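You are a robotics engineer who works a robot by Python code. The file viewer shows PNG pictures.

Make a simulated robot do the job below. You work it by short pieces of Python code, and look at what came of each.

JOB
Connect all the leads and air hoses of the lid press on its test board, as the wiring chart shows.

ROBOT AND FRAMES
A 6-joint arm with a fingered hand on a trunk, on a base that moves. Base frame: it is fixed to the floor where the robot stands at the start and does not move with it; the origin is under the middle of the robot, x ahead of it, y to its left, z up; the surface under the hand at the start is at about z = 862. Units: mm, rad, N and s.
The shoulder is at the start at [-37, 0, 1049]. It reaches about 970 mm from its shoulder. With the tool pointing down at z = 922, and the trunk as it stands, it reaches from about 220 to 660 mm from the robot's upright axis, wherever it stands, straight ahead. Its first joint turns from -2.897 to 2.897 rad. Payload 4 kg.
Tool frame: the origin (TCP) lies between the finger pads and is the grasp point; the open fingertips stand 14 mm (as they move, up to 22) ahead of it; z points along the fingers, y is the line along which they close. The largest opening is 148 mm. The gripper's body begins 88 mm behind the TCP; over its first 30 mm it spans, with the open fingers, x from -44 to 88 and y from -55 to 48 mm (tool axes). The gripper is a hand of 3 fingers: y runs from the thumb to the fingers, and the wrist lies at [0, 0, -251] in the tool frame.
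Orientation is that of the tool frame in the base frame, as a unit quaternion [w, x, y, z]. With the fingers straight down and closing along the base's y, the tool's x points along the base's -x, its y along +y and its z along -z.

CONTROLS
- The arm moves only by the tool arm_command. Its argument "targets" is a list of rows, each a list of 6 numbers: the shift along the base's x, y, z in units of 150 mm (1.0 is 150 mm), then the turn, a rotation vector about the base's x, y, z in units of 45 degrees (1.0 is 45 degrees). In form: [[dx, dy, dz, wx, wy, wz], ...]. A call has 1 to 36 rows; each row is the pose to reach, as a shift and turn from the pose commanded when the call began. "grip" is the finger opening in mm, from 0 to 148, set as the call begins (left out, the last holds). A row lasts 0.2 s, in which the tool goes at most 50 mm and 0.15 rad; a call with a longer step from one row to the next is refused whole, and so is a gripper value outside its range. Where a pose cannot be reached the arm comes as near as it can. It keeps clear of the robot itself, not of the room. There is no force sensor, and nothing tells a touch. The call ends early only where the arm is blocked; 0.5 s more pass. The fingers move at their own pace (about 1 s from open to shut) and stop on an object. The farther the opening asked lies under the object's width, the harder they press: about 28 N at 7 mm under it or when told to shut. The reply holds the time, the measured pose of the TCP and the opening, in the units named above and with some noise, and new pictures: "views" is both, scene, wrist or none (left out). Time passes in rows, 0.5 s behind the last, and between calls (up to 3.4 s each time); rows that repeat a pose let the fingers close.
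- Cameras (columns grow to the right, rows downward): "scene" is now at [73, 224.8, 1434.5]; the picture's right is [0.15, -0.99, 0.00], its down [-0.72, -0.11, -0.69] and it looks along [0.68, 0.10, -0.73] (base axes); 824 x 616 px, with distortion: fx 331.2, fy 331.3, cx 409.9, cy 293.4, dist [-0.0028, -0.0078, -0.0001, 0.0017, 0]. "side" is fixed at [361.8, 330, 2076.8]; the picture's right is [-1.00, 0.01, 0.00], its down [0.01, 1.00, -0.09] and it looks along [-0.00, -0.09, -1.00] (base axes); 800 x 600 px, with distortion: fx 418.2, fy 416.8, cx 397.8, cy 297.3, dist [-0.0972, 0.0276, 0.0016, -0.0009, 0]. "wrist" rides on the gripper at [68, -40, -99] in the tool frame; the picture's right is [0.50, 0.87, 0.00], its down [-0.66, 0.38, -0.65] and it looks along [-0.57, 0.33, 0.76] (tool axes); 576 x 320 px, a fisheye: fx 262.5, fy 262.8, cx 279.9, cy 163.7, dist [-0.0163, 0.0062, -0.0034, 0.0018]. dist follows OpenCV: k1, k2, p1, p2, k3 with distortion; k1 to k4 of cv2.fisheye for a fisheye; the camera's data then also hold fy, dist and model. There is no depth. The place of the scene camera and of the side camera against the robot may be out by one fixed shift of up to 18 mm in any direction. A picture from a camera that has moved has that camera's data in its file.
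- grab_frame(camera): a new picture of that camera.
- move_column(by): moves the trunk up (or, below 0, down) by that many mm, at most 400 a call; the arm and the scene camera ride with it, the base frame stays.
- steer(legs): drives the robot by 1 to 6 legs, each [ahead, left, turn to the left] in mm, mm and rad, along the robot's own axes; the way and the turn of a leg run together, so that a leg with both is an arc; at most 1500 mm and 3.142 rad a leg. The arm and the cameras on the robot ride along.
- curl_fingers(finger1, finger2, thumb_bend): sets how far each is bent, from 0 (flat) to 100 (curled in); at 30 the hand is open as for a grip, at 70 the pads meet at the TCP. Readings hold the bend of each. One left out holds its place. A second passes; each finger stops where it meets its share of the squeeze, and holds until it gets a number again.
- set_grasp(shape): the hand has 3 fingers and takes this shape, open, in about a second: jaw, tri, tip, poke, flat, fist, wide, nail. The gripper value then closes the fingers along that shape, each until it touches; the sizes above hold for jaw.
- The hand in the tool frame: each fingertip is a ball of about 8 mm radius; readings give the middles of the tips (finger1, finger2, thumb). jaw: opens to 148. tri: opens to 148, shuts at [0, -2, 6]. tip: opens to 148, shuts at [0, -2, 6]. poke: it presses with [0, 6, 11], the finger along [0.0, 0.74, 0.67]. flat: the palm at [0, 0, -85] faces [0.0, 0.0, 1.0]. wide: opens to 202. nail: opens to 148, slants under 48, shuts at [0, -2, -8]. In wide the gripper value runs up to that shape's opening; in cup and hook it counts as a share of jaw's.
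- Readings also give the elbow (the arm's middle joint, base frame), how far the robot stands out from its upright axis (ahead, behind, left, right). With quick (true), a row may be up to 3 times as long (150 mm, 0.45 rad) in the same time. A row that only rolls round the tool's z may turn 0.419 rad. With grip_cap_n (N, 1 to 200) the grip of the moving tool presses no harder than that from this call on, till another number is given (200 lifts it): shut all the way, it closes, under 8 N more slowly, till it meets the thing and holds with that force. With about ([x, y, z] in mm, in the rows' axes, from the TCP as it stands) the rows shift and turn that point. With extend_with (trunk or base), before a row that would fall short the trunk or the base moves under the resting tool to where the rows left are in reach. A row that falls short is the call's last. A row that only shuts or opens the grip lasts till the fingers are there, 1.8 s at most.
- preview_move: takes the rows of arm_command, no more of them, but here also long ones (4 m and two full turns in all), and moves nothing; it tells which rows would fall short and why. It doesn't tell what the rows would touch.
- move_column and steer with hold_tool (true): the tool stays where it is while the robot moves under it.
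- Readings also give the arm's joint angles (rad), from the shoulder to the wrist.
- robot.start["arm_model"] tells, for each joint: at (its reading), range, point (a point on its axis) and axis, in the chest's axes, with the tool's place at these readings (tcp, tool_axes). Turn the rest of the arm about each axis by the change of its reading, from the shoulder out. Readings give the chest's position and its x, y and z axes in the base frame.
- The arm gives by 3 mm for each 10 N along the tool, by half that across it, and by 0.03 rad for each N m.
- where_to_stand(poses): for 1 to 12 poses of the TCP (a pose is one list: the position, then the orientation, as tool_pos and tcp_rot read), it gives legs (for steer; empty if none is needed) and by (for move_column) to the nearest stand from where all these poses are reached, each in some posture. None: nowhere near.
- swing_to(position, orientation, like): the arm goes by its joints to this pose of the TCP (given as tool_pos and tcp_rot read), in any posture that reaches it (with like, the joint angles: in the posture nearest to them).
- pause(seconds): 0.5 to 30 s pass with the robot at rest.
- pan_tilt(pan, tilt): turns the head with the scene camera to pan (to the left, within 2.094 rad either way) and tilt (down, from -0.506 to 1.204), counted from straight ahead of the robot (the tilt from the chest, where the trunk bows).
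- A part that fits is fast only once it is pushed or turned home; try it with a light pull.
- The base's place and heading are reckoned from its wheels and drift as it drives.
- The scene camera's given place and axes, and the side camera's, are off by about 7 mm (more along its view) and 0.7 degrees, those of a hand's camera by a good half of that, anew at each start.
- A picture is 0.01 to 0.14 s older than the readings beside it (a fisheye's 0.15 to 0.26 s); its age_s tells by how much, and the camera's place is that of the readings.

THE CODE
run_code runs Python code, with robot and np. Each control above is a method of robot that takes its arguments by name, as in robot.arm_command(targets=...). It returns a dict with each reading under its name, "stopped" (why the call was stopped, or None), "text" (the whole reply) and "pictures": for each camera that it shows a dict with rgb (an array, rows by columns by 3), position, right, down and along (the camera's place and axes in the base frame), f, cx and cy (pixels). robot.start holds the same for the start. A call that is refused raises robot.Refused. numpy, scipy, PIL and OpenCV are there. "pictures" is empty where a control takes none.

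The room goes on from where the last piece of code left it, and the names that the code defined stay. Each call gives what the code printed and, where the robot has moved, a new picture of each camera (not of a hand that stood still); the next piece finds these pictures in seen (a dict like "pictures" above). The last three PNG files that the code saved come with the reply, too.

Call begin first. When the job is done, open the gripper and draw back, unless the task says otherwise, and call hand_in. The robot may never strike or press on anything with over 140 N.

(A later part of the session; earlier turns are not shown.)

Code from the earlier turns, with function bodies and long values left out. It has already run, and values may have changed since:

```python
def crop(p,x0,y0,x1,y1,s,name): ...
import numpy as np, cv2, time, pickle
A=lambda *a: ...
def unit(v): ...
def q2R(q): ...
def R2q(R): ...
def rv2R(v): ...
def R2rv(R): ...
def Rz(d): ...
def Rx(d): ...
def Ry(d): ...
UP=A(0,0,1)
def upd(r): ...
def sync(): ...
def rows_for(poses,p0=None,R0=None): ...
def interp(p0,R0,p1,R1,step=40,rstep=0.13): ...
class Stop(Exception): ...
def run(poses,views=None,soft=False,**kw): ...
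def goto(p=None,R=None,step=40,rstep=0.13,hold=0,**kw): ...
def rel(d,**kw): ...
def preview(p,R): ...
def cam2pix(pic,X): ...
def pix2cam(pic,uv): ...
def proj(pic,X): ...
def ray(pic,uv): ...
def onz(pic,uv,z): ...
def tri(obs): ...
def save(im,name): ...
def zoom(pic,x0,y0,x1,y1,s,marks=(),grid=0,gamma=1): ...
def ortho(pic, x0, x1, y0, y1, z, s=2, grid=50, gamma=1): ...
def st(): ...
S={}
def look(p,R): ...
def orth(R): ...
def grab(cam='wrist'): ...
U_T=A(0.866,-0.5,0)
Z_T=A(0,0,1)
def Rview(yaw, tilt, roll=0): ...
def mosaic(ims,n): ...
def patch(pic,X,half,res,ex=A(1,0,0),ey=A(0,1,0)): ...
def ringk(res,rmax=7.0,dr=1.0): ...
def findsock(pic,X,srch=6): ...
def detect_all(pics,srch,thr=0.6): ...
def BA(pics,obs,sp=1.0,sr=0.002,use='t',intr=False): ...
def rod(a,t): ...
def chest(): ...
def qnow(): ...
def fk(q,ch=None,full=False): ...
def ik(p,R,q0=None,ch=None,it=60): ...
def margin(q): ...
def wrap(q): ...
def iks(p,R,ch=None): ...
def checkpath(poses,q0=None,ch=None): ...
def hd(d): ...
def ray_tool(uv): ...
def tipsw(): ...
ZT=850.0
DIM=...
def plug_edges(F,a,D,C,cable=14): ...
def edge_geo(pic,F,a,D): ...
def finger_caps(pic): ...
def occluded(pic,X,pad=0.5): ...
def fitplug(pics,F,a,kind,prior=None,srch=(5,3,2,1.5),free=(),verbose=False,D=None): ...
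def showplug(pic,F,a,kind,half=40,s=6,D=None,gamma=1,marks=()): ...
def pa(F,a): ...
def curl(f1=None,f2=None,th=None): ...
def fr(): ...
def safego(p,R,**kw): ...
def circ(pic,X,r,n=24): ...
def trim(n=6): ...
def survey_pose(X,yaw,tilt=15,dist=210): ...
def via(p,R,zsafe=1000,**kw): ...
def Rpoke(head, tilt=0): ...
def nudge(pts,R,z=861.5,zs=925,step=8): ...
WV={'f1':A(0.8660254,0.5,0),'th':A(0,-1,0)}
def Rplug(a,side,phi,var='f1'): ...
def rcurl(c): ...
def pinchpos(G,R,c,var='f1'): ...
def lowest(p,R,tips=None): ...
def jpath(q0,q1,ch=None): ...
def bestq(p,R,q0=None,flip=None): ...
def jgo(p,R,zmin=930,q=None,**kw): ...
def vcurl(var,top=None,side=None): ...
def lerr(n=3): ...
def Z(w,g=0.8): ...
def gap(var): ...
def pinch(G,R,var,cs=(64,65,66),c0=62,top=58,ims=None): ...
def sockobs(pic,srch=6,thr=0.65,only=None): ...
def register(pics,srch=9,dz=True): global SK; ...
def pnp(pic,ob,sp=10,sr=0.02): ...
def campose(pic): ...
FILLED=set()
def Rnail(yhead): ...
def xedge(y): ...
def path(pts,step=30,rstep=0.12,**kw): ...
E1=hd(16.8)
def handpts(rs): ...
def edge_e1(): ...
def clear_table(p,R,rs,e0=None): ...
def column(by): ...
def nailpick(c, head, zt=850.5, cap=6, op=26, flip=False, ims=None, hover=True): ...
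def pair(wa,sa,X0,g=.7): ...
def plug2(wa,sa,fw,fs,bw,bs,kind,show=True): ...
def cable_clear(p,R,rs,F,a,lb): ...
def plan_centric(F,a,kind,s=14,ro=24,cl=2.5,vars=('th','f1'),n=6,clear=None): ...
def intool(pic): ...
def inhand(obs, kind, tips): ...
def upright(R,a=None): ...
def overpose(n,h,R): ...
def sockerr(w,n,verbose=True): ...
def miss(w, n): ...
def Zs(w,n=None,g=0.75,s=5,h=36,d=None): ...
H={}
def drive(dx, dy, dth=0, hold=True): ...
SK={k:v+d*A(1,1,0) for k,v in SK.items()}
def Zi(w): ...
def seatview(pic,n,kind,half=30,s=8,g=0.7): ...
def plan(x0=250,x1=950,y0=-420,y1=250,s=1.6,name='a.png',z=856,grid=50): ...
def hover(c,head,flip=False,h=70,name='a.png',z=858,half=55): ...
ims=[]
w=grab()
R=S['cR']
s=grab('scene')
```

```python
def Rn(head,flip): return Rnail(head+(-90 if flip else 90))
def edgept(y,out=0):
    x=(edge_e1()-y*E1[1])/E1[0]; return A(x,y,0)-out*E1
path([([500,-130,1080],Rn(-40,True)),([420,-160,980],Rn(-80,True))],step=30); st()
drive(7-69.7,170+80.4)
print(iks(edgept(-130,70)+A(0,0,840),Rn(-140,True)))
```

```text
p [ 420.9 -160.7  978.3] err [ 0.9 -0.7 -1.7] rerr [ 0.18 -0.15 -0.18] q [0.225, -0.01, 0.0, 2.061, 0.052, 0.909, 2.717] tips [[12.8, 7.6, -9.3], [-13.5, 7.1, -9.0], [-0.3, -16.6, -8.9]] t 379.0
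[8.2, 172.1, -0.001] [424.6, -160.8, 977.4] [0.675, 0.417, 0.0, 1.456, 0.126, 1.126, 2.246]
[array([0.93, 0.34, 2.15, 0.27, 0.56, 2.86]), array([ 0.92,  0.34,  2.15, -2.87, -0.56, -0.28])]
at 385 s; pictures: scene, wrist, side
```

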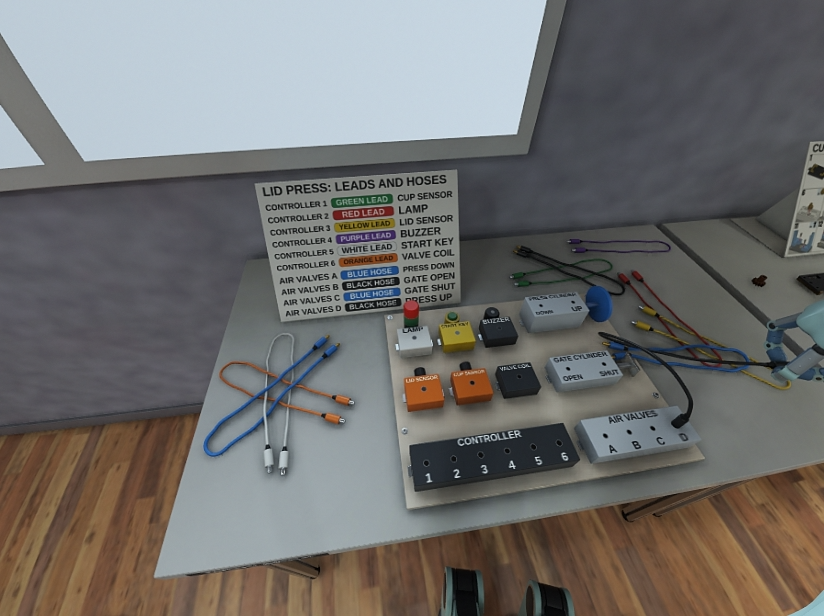

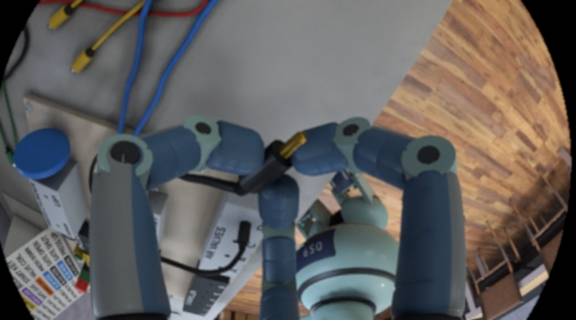

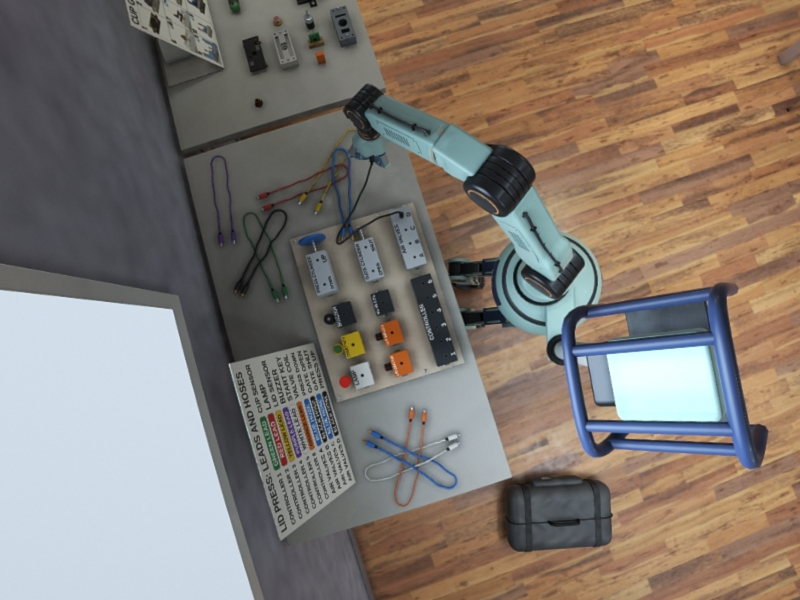

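```python
def look_at(X,dp=0,dt=0):
    C=campose(grab('scene'))[0]; th=S['r']['robot x, y, heading'][2]; v=A(X)-C
    pan=np.arctan2(v[1],v[0])-th+dp; tilt=np.arctan2(-v[2],np.hypot(v[0],v[1]))+dt
    upd(robot.pan_tilt(pan=float(pan),tilt=float(np.clip(tilt,-0.5,1.2))))
look_at([380,-40,860])
E=edgept(-135,68)
path([([330,-170,920],Rn(-115,True)),(E+A(0,0,870),Rn(-135,True)),(E+A(0,0,838),Rn(-135,True))],step=20); st()
s=grab('scene'); c=proj(s,S['p'])[0]; save(zoom(s,c[0]-170,c[1]-130,c[0]+70,c[1]+50,4),'a.png')
```

```text
p [ 227.8 -154.   839.8] err [0.09 0.65 1.8 ] rerr [-0.09  0.21 -0.08] q [0.923, 0.351, 0.0, 2.131, 0.264, 0.565, 2.791] tips [[12.0, 7.5, -8.8], [-13.5, 7.1, -9.0], [-0.3, -16.6, -8.9]] t 389.7
at 390 s; pictures: scene, wrist, side, a.png
```

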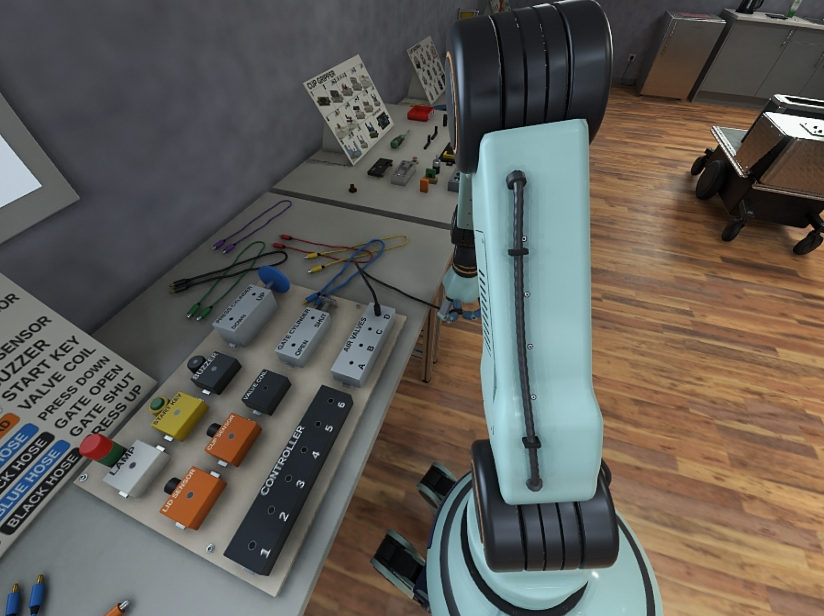

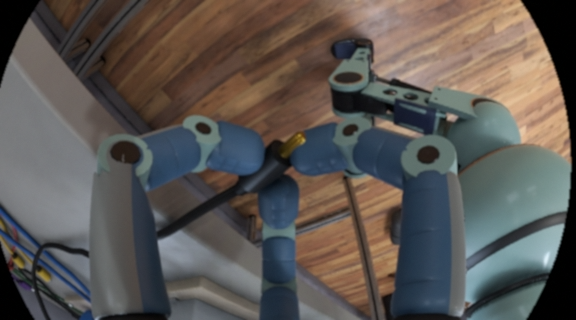

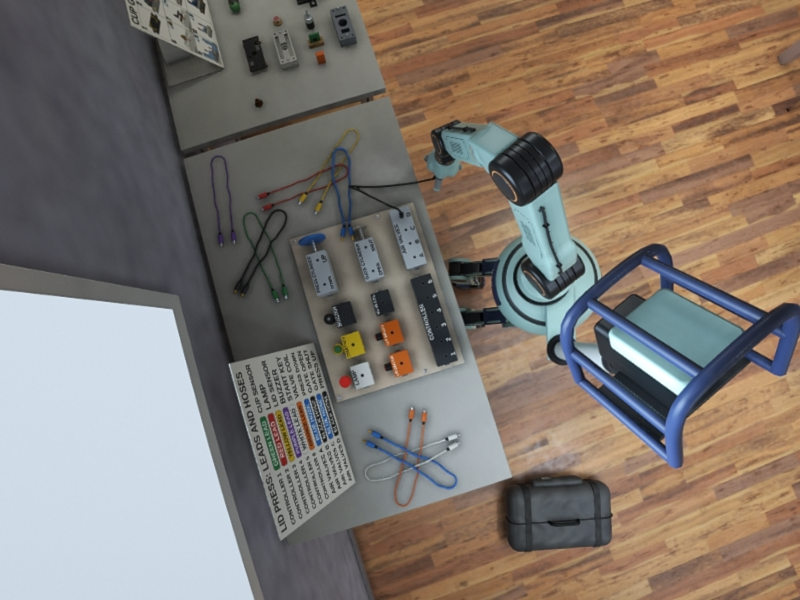

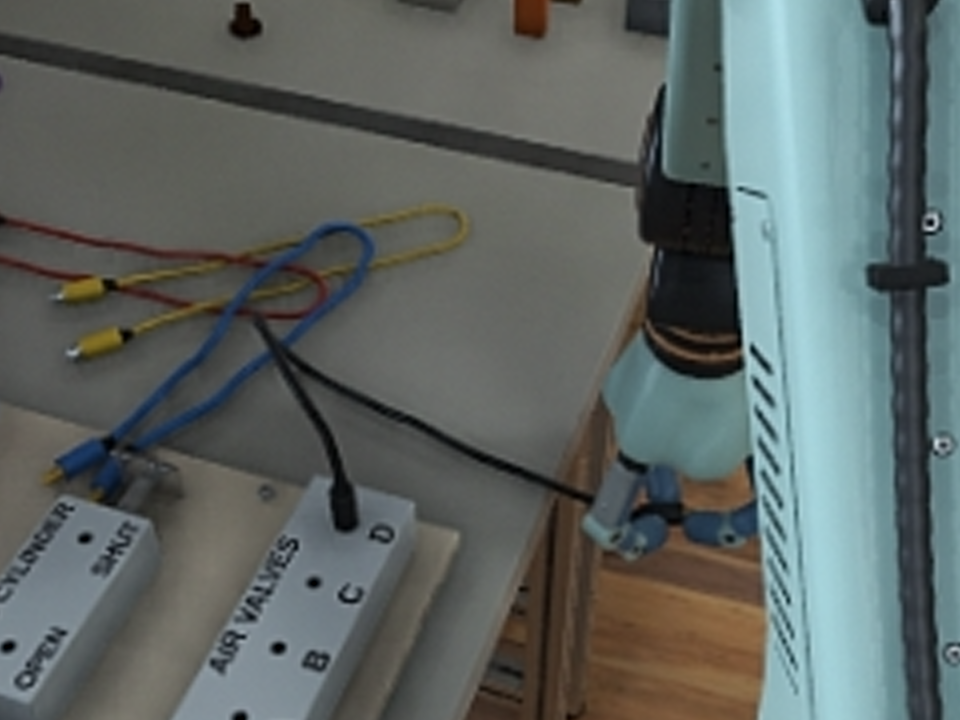

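```python
goto(grip=36,hold=5); rel([0,0,35],step=12,hold=3); wa=grab()
rel([30,-30,70]); upd(robot.set_grasp(shape='jaw'))
def rescene(s):
    s['tips']=None; ob=sockobs(s,10,0.6)
    if len(ob)>=5: fx,x,m=pnp(s,ob,4,0.006); s['fix']=fx; print('scene pnp',len(ob),x,round(m,2))
    return s
sa=rescene(grab('scene'))
X0=E+A(5,0,825)
def pair(wa,sa,X0,g=.7,hw=50,hs=28):
    c=proj(sa,X0)[0]; c2=proj(wa,X0)[0]
    return np.hstack([zoom(wa,int(c2[0])-hw,int(c2[1])-hw,int(c2[0])+hw,int(c2[1])+hw,280/hw,grid=10,gamma=g)[:559,:559],zoom(sa,int(c[0])-hs,int(c[1])-hs,int(c[0])+hs,int(c[1])+hs,280/hs,grid=10,gamma=g)[:559,:559]])
save(pair(wa,sa,X0),'a.png')
```

```text
scene pnp 19 [ 8.59 -3.96  2.52 -0.45  0.16  0.31] 0.06
at 396 s; pictures: scene, wrist, side, a.png
```

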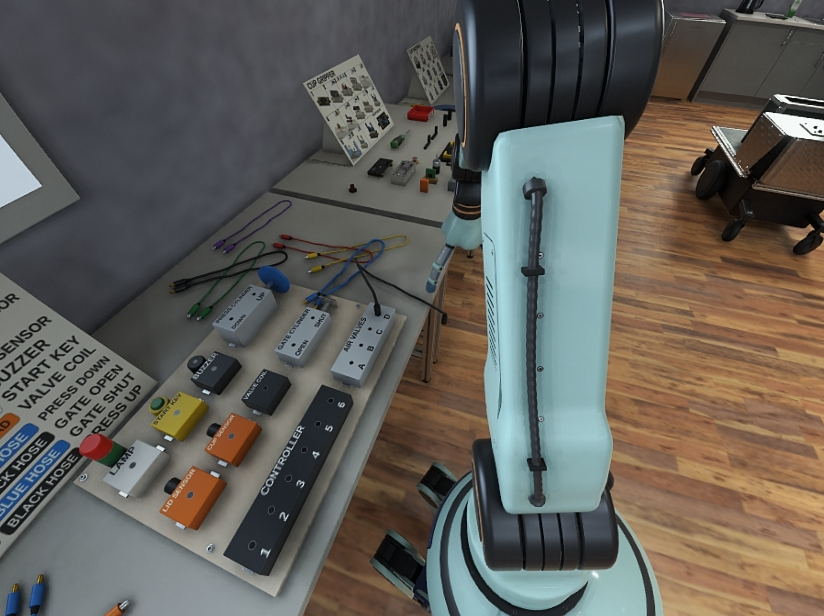

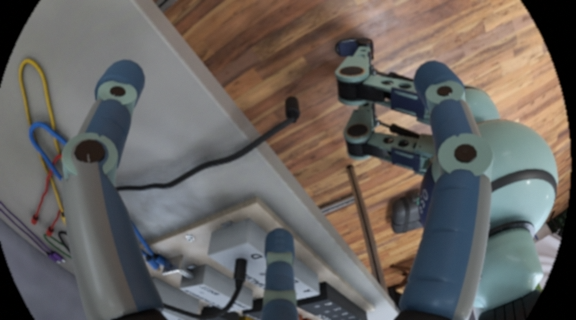

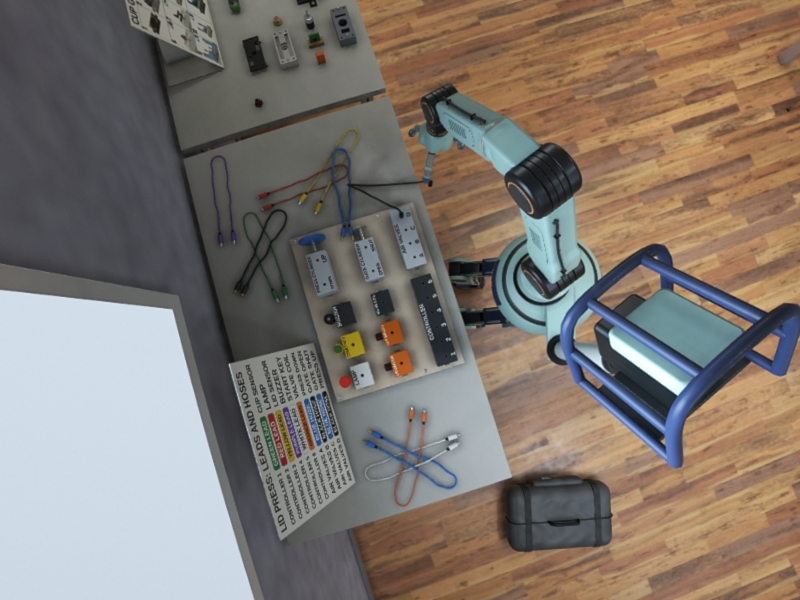

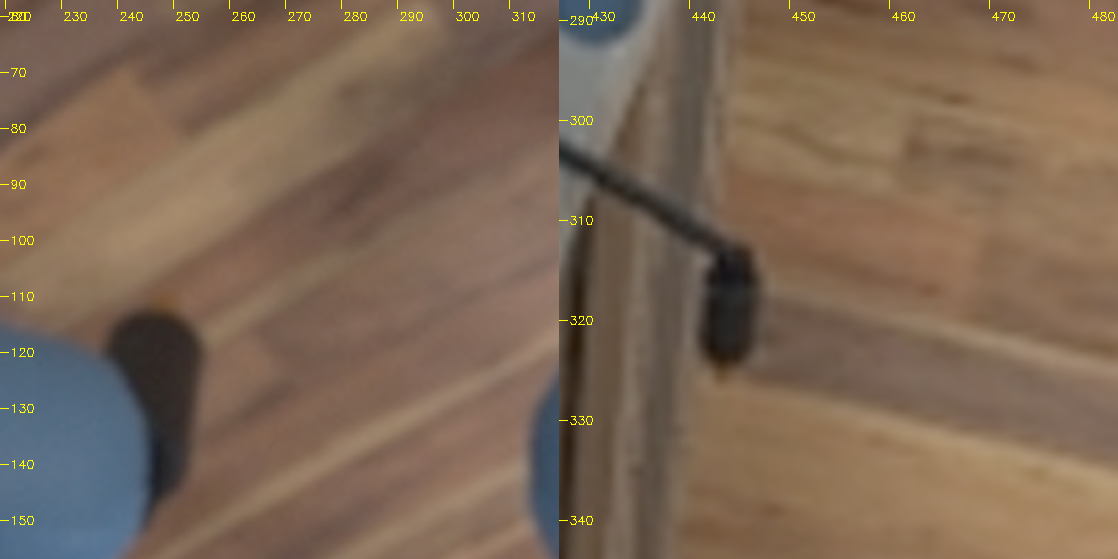

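```python
wa=grab()
X0,e=tri([(wa,(292,106)),(sa,(444,320))]); print(X0,e)
F,a,D=fitplug([wa,sa],X0-12*UP,-UP,'hose',verbose=True,srch=(3,2,1.5,1.5),prior=lambda F,a:(a+UP)/0.05); print(pa(F,a),edge_e1()-F@E1)
save(np.hstack([showplug(wa,F,a,'hose',gamma=0.7,half=30,s=8),showplug(sa,F,a,'hose',gamma=0.7,half=15,s=16)]),'a.png')
```

```text
[ 254.9  -140.12  811.97] [1.26 1.26]
cost 24.5 n 90 {}
F [ 256.11 -141.01  805.49] heading 92.1 pitch -86.6 36.875932145959155
at 396 s; pictures: a.png
```

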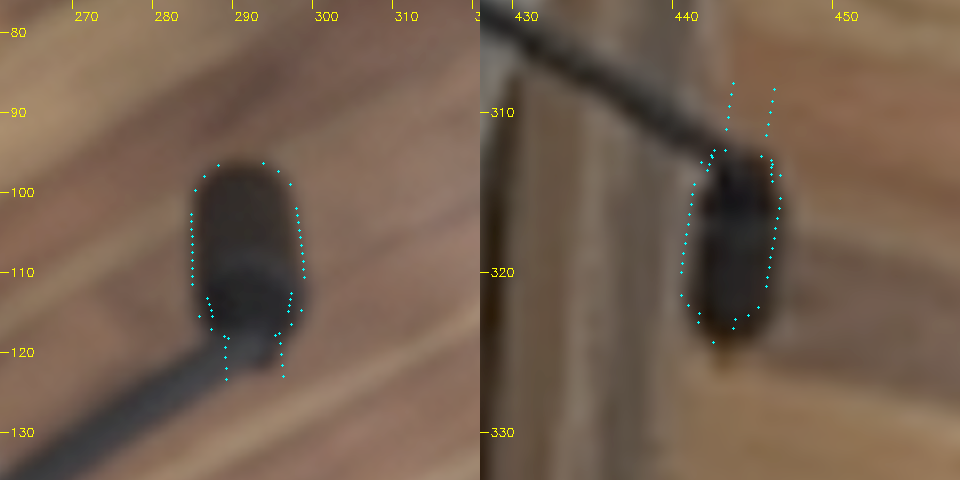

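```python
def Rtop(head,var,tilt=0):
    # upright hand; the cable gap faces 'head'; tilt>0 leans the wrist toward that side
    return Rplug(hd(head+180),UP,90-tilt,var)
def VP(F,a): return (a+UP)/0.03
Rg=Rtop(8,'th'); pg=F+A(0,0,14)-Rg@(6*Z_T)
print(clear_table(pg,Rg,[24]*3),iks(pg,Rg))
jgo(pg+A(0,0,130),Rg); goto(grip=40,grip_cap_n=5,hold=5)
safego(pg+A(-5,0,38),Rg,step=25,hold=2); e=lerr(); wb=grab()
F,a,D=fitplug([wa,wb],F,-UP,'hose',verbose=True,srch=(5,3,2,1.5),prior=VP); print(pa(F,a),e)
save(np.hstack([showplug(x,F,a,'hose',gamma=0.7,half=40,s=6) for x in (wa,wb)]),'a.png')
```

```text
-0.09753990742362717 [array([ 0.85,  0.38,  2.11,  0.26,  0.54, -1.2 ]), array([ 0.85,  0.38,  2.11, -2.88, -0.54,  1.94])]
cost 19.4 n 80 {}
F [ 256.   -140.73  802.95] heading 105.4 pitch -88.0 [-0.61  0.55  1.78]
at 409 s; pictures: scene, wrist, side, a.png
```

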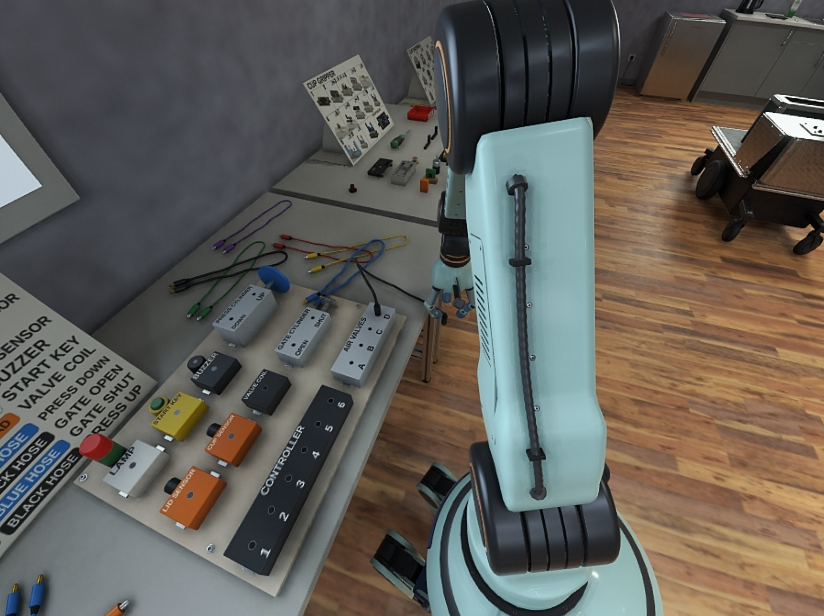

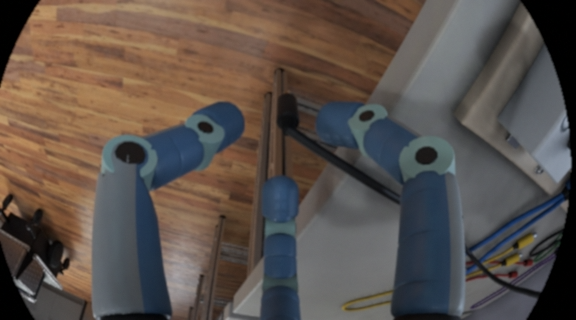

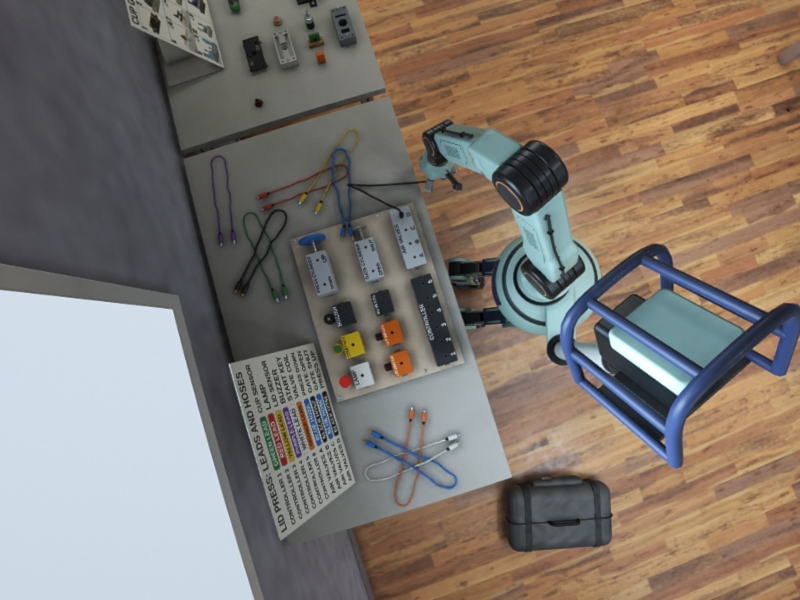

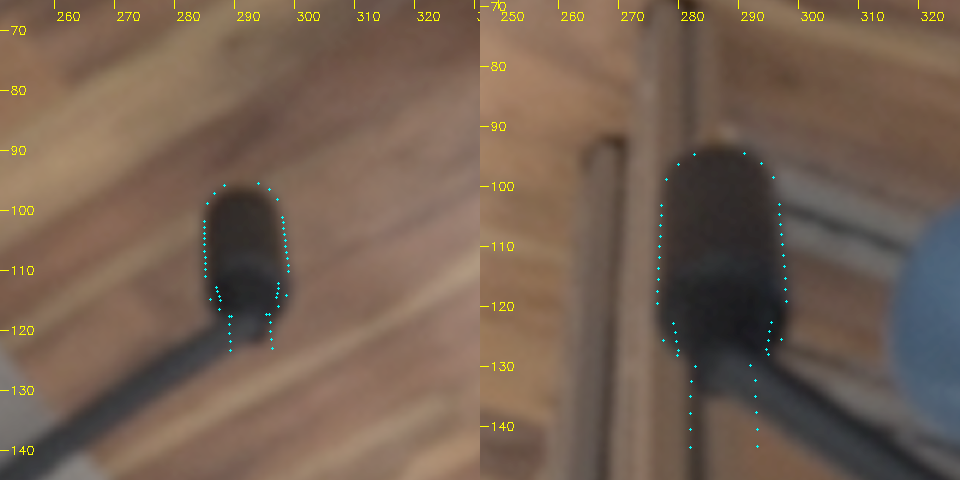

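```python
Rg=Rtop(12,'th',-7); pg=F+A(0,0,14.5)-Rg@(6*Z_T)-1.0*E1
print(clear_table(pg,Rg,[22]*3),iks(pg,Rg)[0])
goto(grip=28,hold=2)
ims=[]
safego(pg-e+A(-3,0,25),Rg,step=15); goto(pg-e,step=8,hold=2); ims.append(Z(grab()))
goto(grip=0,grip_cap_n=5,hold=5); fr(); ims.append(Z(grab()))
goto(grip=0,grip_cap_n=14,hold=3); fr()
path([(S['cp']+A(0,0,60),Rg),([300,-150,960],Rtop(0,'th'))],step=25); fr(); ims.append(Z(grab()))
save(mosaic(ims,3),'a.png')
```

```text
7.8806496503852035 [ 0.91  0.38  2.16  0.55  0.5  -1.6 ]
r [11.82 11.97 13.5 ] z [5.5 6.  6.3] bend [68.0, 68.0, 67.0] world z [818.42 818.11 815.42]
r [12.07 11.97 13.2 ] z [5.4 6.  5. ] bend [68.0, 68.0, 66.0] world z [818.6  818.13 816.71]
r [12.07 11.97 12.2 ] z [5.4 6.  4.8] bend [68.0, 68.0, 66.0] world z [956.82 956.22 957.37]
at 418 s; pictures: scene, wrist, side, a.png
```

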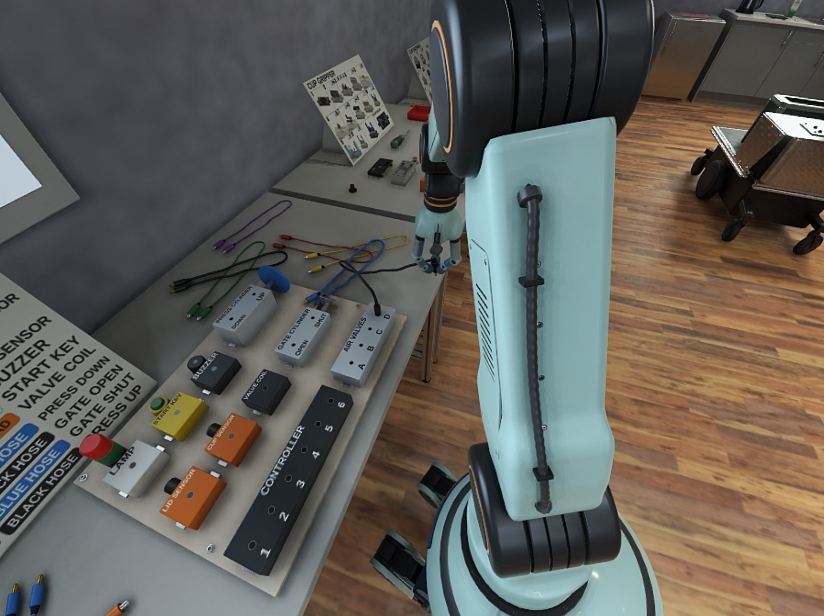

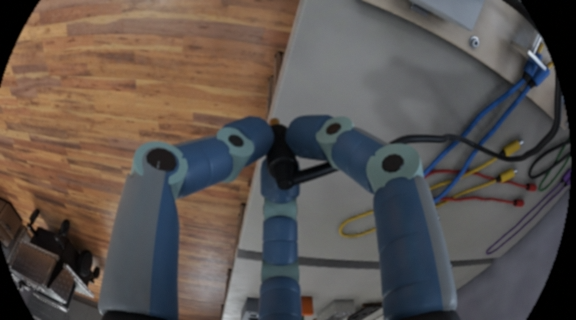

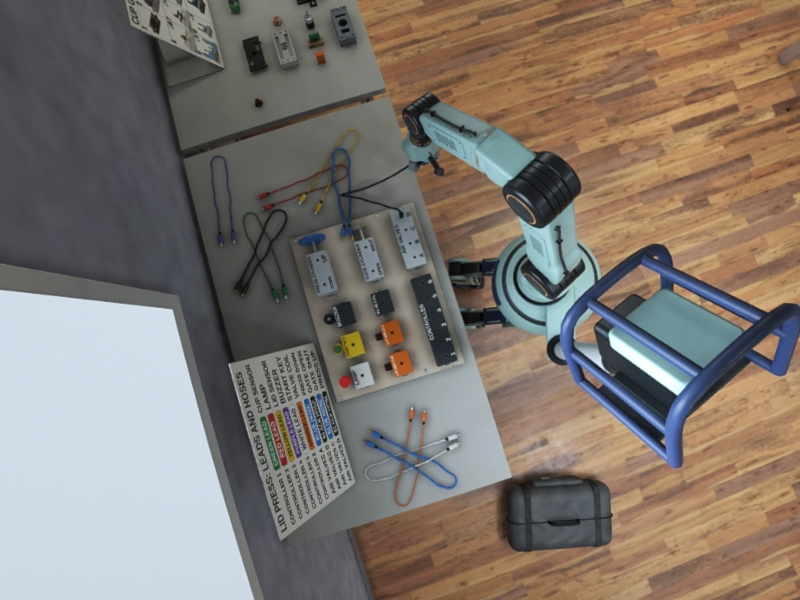

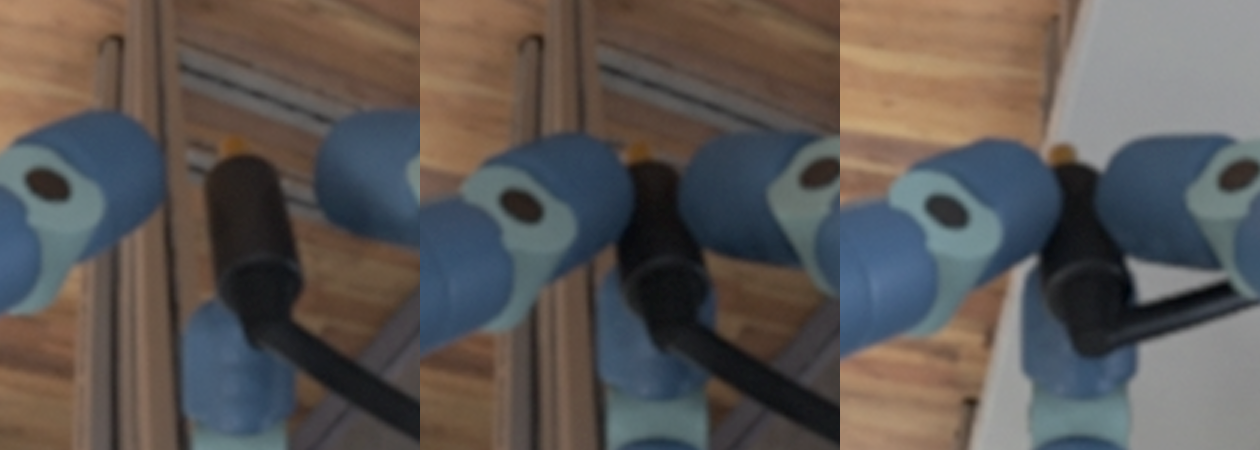

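```python
U0=SK['UP']
path([([420,-70,1080],Rtop(-30,'th')),([520,60,1060],Rtop(-70,'th')),(U0+A(0,0,70),Rtop(-90,'th'))],step=30); goto(hold=3); st()
def inview(w,g=0.6,s=6): return zoom(w,240,85,320,195,s,gamma=g,grid=10)
w=grab(); s=grab('scene'); c=proj(s,S['p']+S['R']@A(0,0,15))[0]
save(np.hstack([inview(w),zoom(s,int(c[0])-25,int(c[1])-27,int(c[0])+25,int(c[1])+28,12,grid=10,gamma=.7)]),'a.png')
```

```text
p [582.  120.  992.5] err [-0.27  0.12  1.72] rerr [ 0.11 -0.11  0.23] q [0.086, 0.522, 0.0, 1.169, 0.017, 1.267, 1.478] tips [[10.7, 5.6, 5.4], [-9.5, 6.4, 4.9], [0.0, -12.2, 4.8]] t 422.4
at 422 s; pictures: scene, wrist, side, a.png
```

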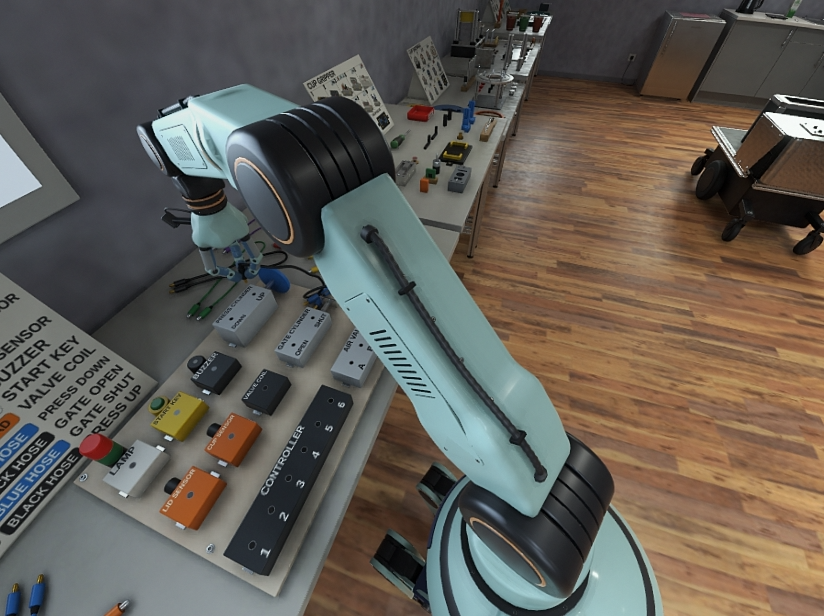

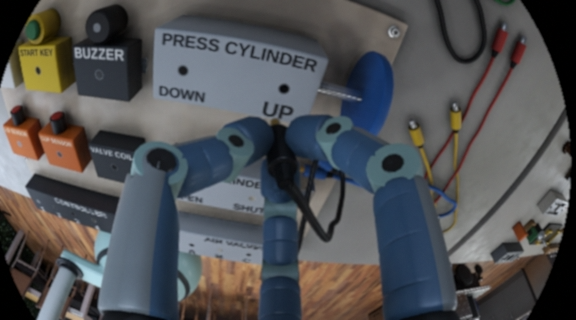

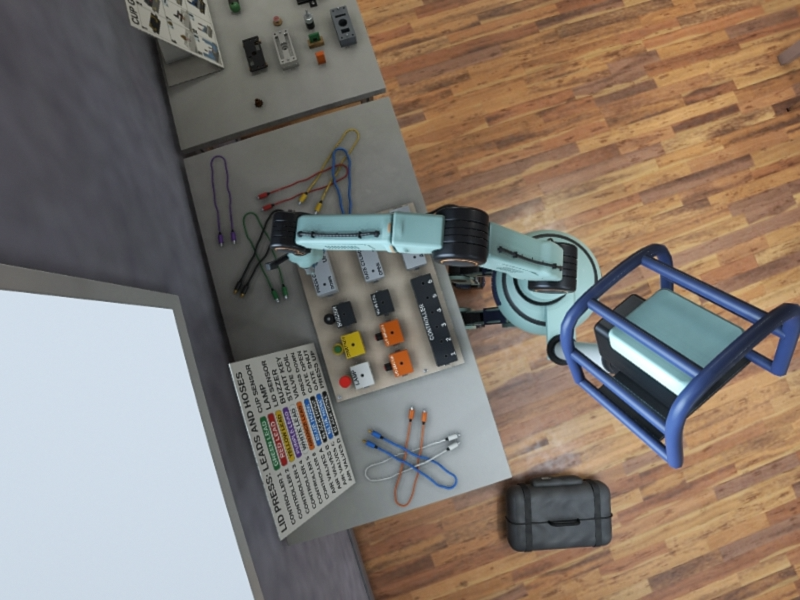

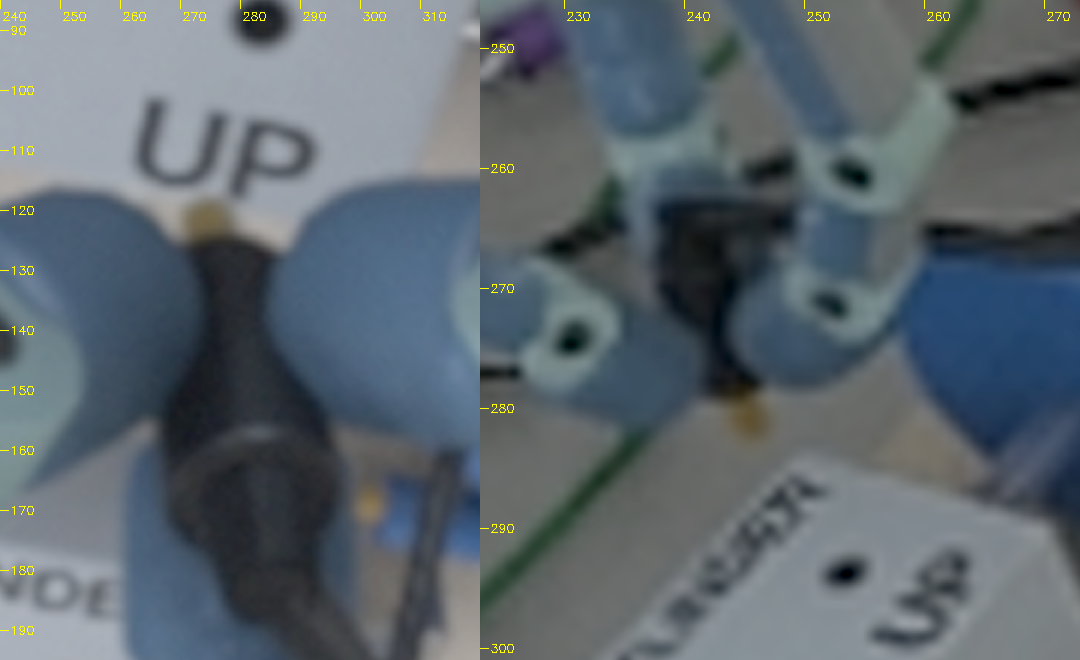

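```python
lib13=r'''
def anchor(w,s,n):
    # both pictures into the tool frame, tied together through the board's sockets
    global SK
    d=sockerr(w,n,False)
    if d is None: d=np.zeros(3)
    SK={k:v+d*A(1,1,0) for k,v in SK.items()}
    s=dict(s); s.pop('fix',None); tips=s['tips']; s=rescene(s); s['tips']=tips; s['tp']=w['tp']-A(0,0,d[2]); s['tR']=w['tR']
    return intool(w),intool(s)
def setH(w,t,b,kind,s=None,st_=None,sb=None,n=None):
    if s is not None: wi,si=anchor(w,s,n); obs=[(wi,t,b),(si,st_,sb)]
    else: wi=intool(w); obs=[(wi,t,b)]
    inhand(obs,kind,w['tips']); H['ref']=w; H['t']=A(t); H['b']=A(b)
    D=DIM[kind]; H['Tb0']=H['T']-H['a']*D['rp']; H['B0']=H['Tb0']-H['a']*(D['lb']+D['lp']-D['rp'])
def match(ref,w,c,hx,y0,y1,sr=6):
    f=lambda p,x0,y0_,x1,y1_: zoom(p,x0,y0_,x1,y1_,4).astype(np.float32)
    x,y=int(round(c[0])),int(round(c[1]))
    T=f(ref,x-hx,y+y0,x+hx,y+y1); I=f(w,x-hx-sr,y+y0-sr,x+hx+sr,y+y1+sr)
    m=cv2.matchTemplate(I,T,cv2.TM_CCOEFF_NORMED); i,j=np.unravel_index(m.argmax(),m.shape)
    return A(j/4-sr,i/4-sr),float(m.max())
def track(w):
    dt,st_=match(H['ref'],w,H['t'],6,-4,7); db,sb=match(H['ref'],w,H['b'],13,-14,4)
    wi=intool(w); C,_=campose(wi)
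    def mv(X,uv,d): return X+np.linalg.norm(X-C)*(ray(wi,uv+d)[1][0]-ray(wi,uv)[1][0])
    if sb<0.6: db=db*0
    if st_<0.75: dt=db.copy()
    Tb=mv(H['Tb0'],H['t'],dt); B=mv(H['B0'],H['b'],db); a=unit(Tb-B)
    H['a']=a; H['T']=Tb+a*DIM[H['kind']]['rp']; print('track',dt,round(st_,2),db,round(sb,2)); return np.abs(np.r_[dt,db]).max()
def Zi(w):
    x,y=int(H['t'][0]),int(H['t'][1]); return zoom(w,x-26,y-30,x+26,y+68,3.5,gamma=0.6)
def miss(w,n):
    d=sockerr(w,n,False)
    return None if d is None else SK[n]+d-(w['tp']+w['tR']@H['T'])
def enter(n,ims,h0=20):
    Ri=upright(S['cR']); safego(overpose(n,max(h0,(S['cp']+S['cR']@H['T']-SK[n])[2]),Ri),Ri,step=15); safego(overpose(n,h0,Ri),Ri,step=15,hold=2)
    w=grab(); ims.append(Zi(w))
    if track(w)>5: print('plug moved in hand'); return False
    for h in (11,5):
        m=miss(w,n); print('miss',m)
        if m is None or np.hypot(*m[:2])>9: return False
        R2=upright(S['cR']); tip=S['cp']+S['cR']@H['T']+A(m[0],m[1],m[2]+h)
        goto(tip-R2@H['T'],R2,step=5,hold=2); w=grab(); ims.append(Zi(w))
        if h==11: track(w)
    m=miss(w,n); print('miss',m)
    if m is None or np.hypot(*m[:2])>3: return False
    k=0.7 if np.hypot(*m[:2])>0.8 else 0
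    H['z0']=S['cp'][2]+m[2]; H['e0']=(S['p']-S['cp'])[2]; H['xy']=S['cp'][:2]+k*m[:2]
    goto([*H['xy'],H['z0']+2.5],step=3); goto([*H['xy'],H['z0']-2],step=2,hold=1); ims.append(Zi(grab()))
    goto([*H['xy'],H['z0']-5],step=2,hold=2); w=grab(); ims.append(Zi(w)); m=miss(w,n); db,sb=match(H['ref'],w,H['b'],13,-14,4)
    print('at -5: miss',m,'lag %.1f'%((S['p']-S['cp'])[2]-H['e0']),'back moved',db,round(sb,2))
    return m is not None and m[2]>3.0 and np.abs(db).max()<5
def push(n,ims,hs=(-8,-11,-14,-17,-20,-22,-24),maxlag=9.5):
    for h in hs:
        goto([*H['xy'],H['z0']+h],step=2,hold=1); w=grab(); m=miss(w,n); lag=(S['p']-S['cp'])[2]-H['e0']; db,sb=match(H['ref'],w,H['b'],13,-14,4,8)
        dep=np.nan if m is None else m[2]
        print(h,'lag %.1f'%lag,'hand depth %.1f'%dep,'slip',db,round(sb,2))
        if -h-dep>maxlag or lag>maxlag+1.5 or db[1]>7: break
    ims.append(Zi(w)); H['zs']=H['z0']-(dep if dep==dep else 13)
def pull(n,ims):
    for dz in (0.5,3.0,0.5):
        goto([*H['xy'],H['zs']+dz],step=3,hold=2); w=grab(); m=miss(w,n); print('pull',dz,'lag %.1f'%((S['p']-S['cp'])[2]-H['e0']),'hand depth',None if m is None else round(m[2],1))
    ims.append(Zi(w))
'''
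open('lib13.py','w').write(lib13); exec(lib13)
setH(w,(274.8,122.3),(282,168),'hose')
setH(w,(274.8,122.3),(282,168),'hose',s,(245.8,281.2),None,'UP')
ims=[]
ok=enter('UP',ims); print(ok)
if ok: push('UP',ims)
save(mosaic(ims,7),'a.png')
```

```text
tip [ 1.13 -3.8  26.7 ] back [-0.35  1.36 -6.17] axis [ 0.04 -0.15  0.99] tilt 9.3 cost 0.1 sd [0.87 0.55 1.47]
scene pnp 18 [ 5.96 -5.98  4.12 -0.42  0.24  0.24] 0.06
tip [ 0.35 -3.37 28.02] back [-1.22  1.86 -4.91] axis [ 0.05 -0.16  0.99] tilt 9.4 cost 0.7 sd [0.53 0.41 0.83]
track [0.25 0.25] 0.96 [0.   0.25] 0.88
miss [  0.44   1.48 -23.16]
track [0. 0.] 0.98 [-0.25  0.25] 0.81
miss [  0.03  -0.05 -10.07]
miss [ 0.33 -1.35 -4.7 ]
at -5: miss [-1.12 -1.25  3.33] lag 2.3 back moved [0.25 0.5 ] 0.77
True
-8 lag 2.6 hand depth 5.7 slip [0.25 1.25] 0.84
-11 lag 3.4 hand depth 7.6 slip [0.5  1.75] 0.78
-14 lag 6.0 hand depth 8.4 slip [0.25 2.75] 0.85
-17 lag 8.1 hand depth 9.5 slip [1. 4.] 0.84
-20 lag 5.6 hand depth 12.9 slip [0.75 4.5 ] 0.73
-22 lag 7.4 hand depth 14.9 slip [1.   4.25] 0.68
-24 lag 9.1 hand depth 15.2 slip [1.25 5.25] 0.78
at 433 s; pictures: scene, wrist, side, a.png
```

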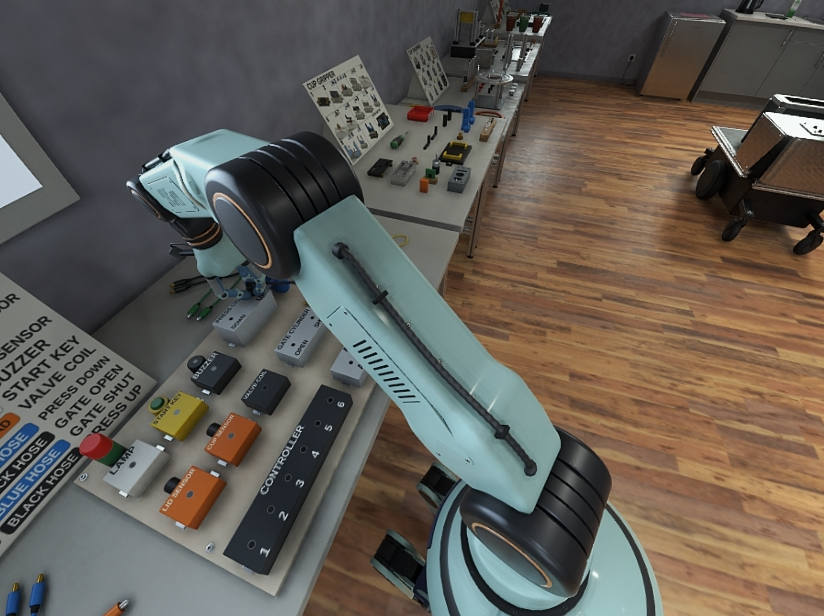

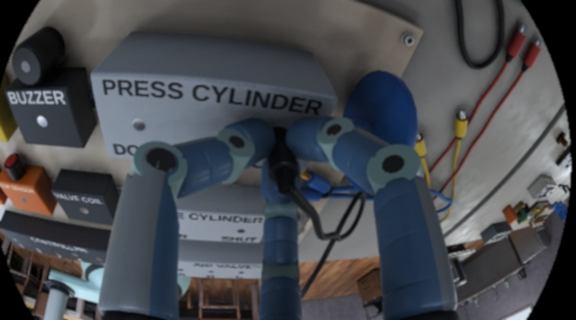

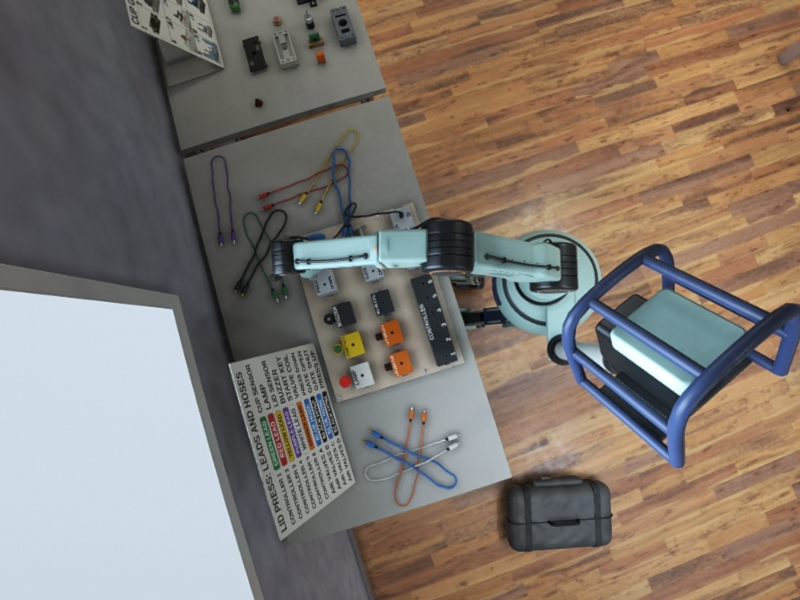

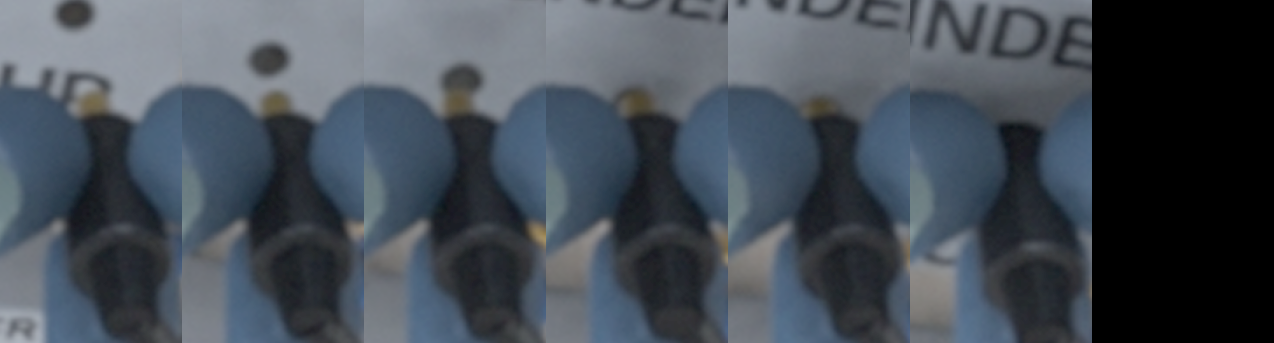

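```python
lib14=r'''
def release(n,var,back=30,up=110,op=40):
    FILLED.add(n); goto(grip=op,hold=4); R=S['cR']; d=R@WV[var]; d=unit(d*A(1,1,0)); p=S['cp'].copy()
    path([(p+A(0,0,24),R),(p+A(0,0,45)+d*back*0.6,R),(p+A(0,0,up*0.7)+d*back,R),(p+A(0,0,up)+d*back,R)],step=15)
def seated(n,kind,w=None,name='b.png'):
    w=w or grab(); d=sockerr(w,n,False); w=dict(w)
    if d is not None: w['tp']=w['tp']-d
    s=rescene(grab('scene'))
    D=DIM[kind]
    def pr(F,a): return np.r_[(F-SK[n])[:2]/0.3,(a+UP)/0.02]
    F,a,_=fitplug([w],SK[n],-UP,kind,prior=pr,srch=(3,2,1.5)); print(n,'front face above the top: %.1f mm'%(F[2]-SK[n][2]))
    save(np.hstack([seatview(w,n,kind),seatview(s,n,kind,15,16)]),name)
'''
open('lib14.py','w').write(lib14); exec(lib14)
ims=[]; pull('UP',ims)
release('UP','th',back=0,up=50); goto(grip=100,hold=4); seated('UP','hose')
```

```text
pull 0.5 lag 1.7 hand depth 13.9
pull 3.0 lag -0.4 hand depth 13.4
pull 0.5 lag 1.8 hand depth 13.8
scene pnp 16 [ 5.92 -6.02  4.09 -0.43  0.26  0.23] 0.06
UP front face above the top: -0.6 mm
at 441 s; pictures: scene, wrist, side, b.png
```

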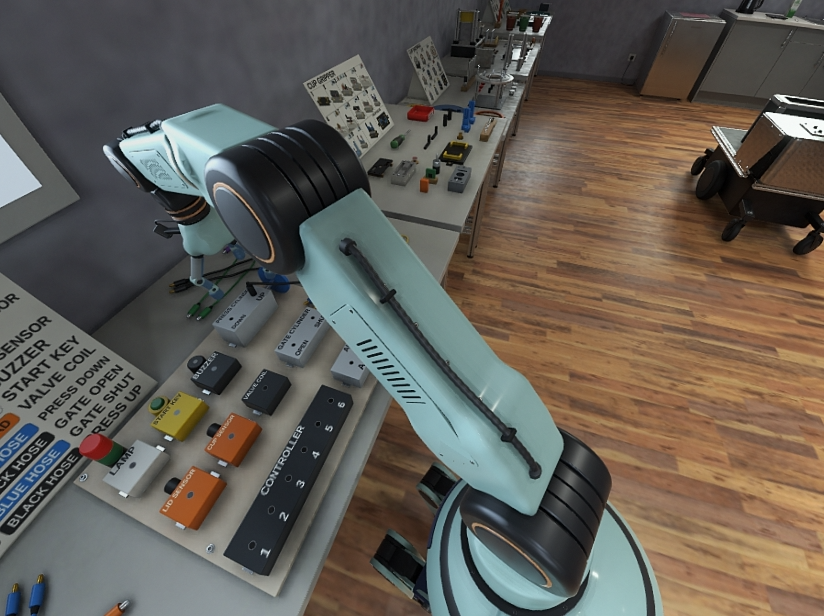

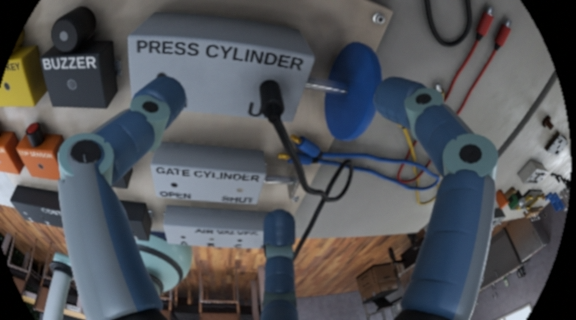

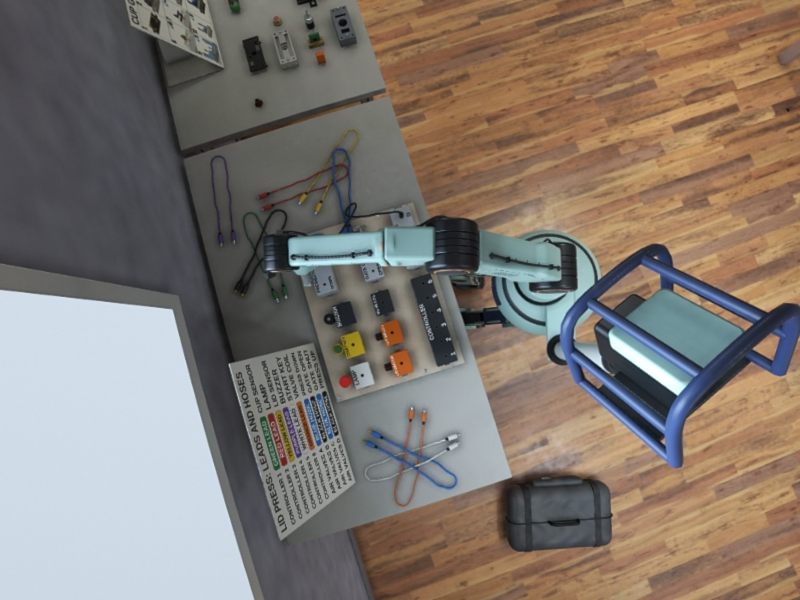

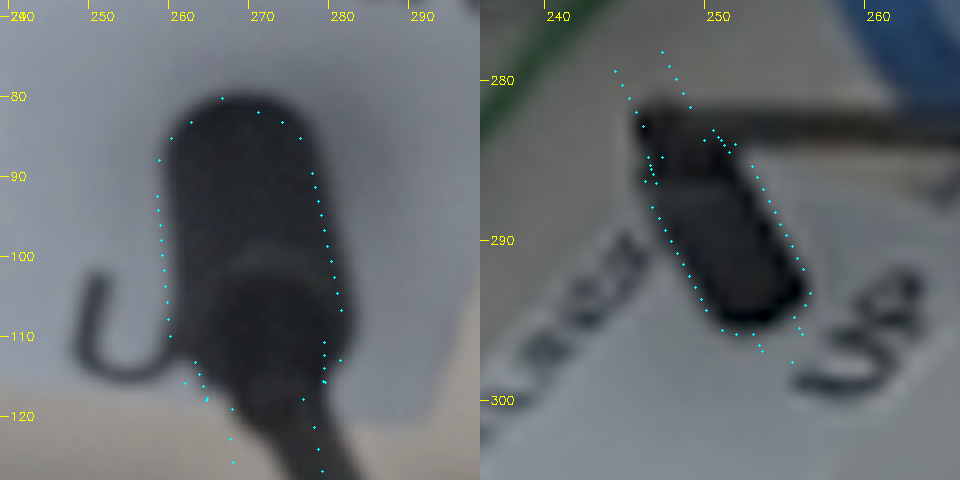

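```python
path([([560,110,1080],S['cR']),([420,-100,1120],Rtop(-20,'th'))])
upd(robot.pan_tilt(pan=0.0,tilt=0.85))
drive(50,-230,hold=False)
safego([330,-380,1100],Rtop(-20,'th'))
def plan(x0=250,x1=950,y0=-420,y1=250,s=1.6,name='a.png',z=856,grid=50):
    sp=rescene(grab('scene')); S['sp']=sp; save(ortho(sp,x0,x1,y0,y1,z,s,grid,gamma=0.85),name); return sp
plan(280,800,-400,130,2.2);
```

```text
[57.8, -58.9, 0.008] [469.4, -324.7, 1122.4] [0.613, 0.229, 0.0, 1.325, 0.106, 1.44, -0.269]
scene pnp 18 [ 1.62 -1.09  0.83 -0.03 -0.01  0.32] 0.05
at 450 s; pictures: scene, wrist, side, a.png
```

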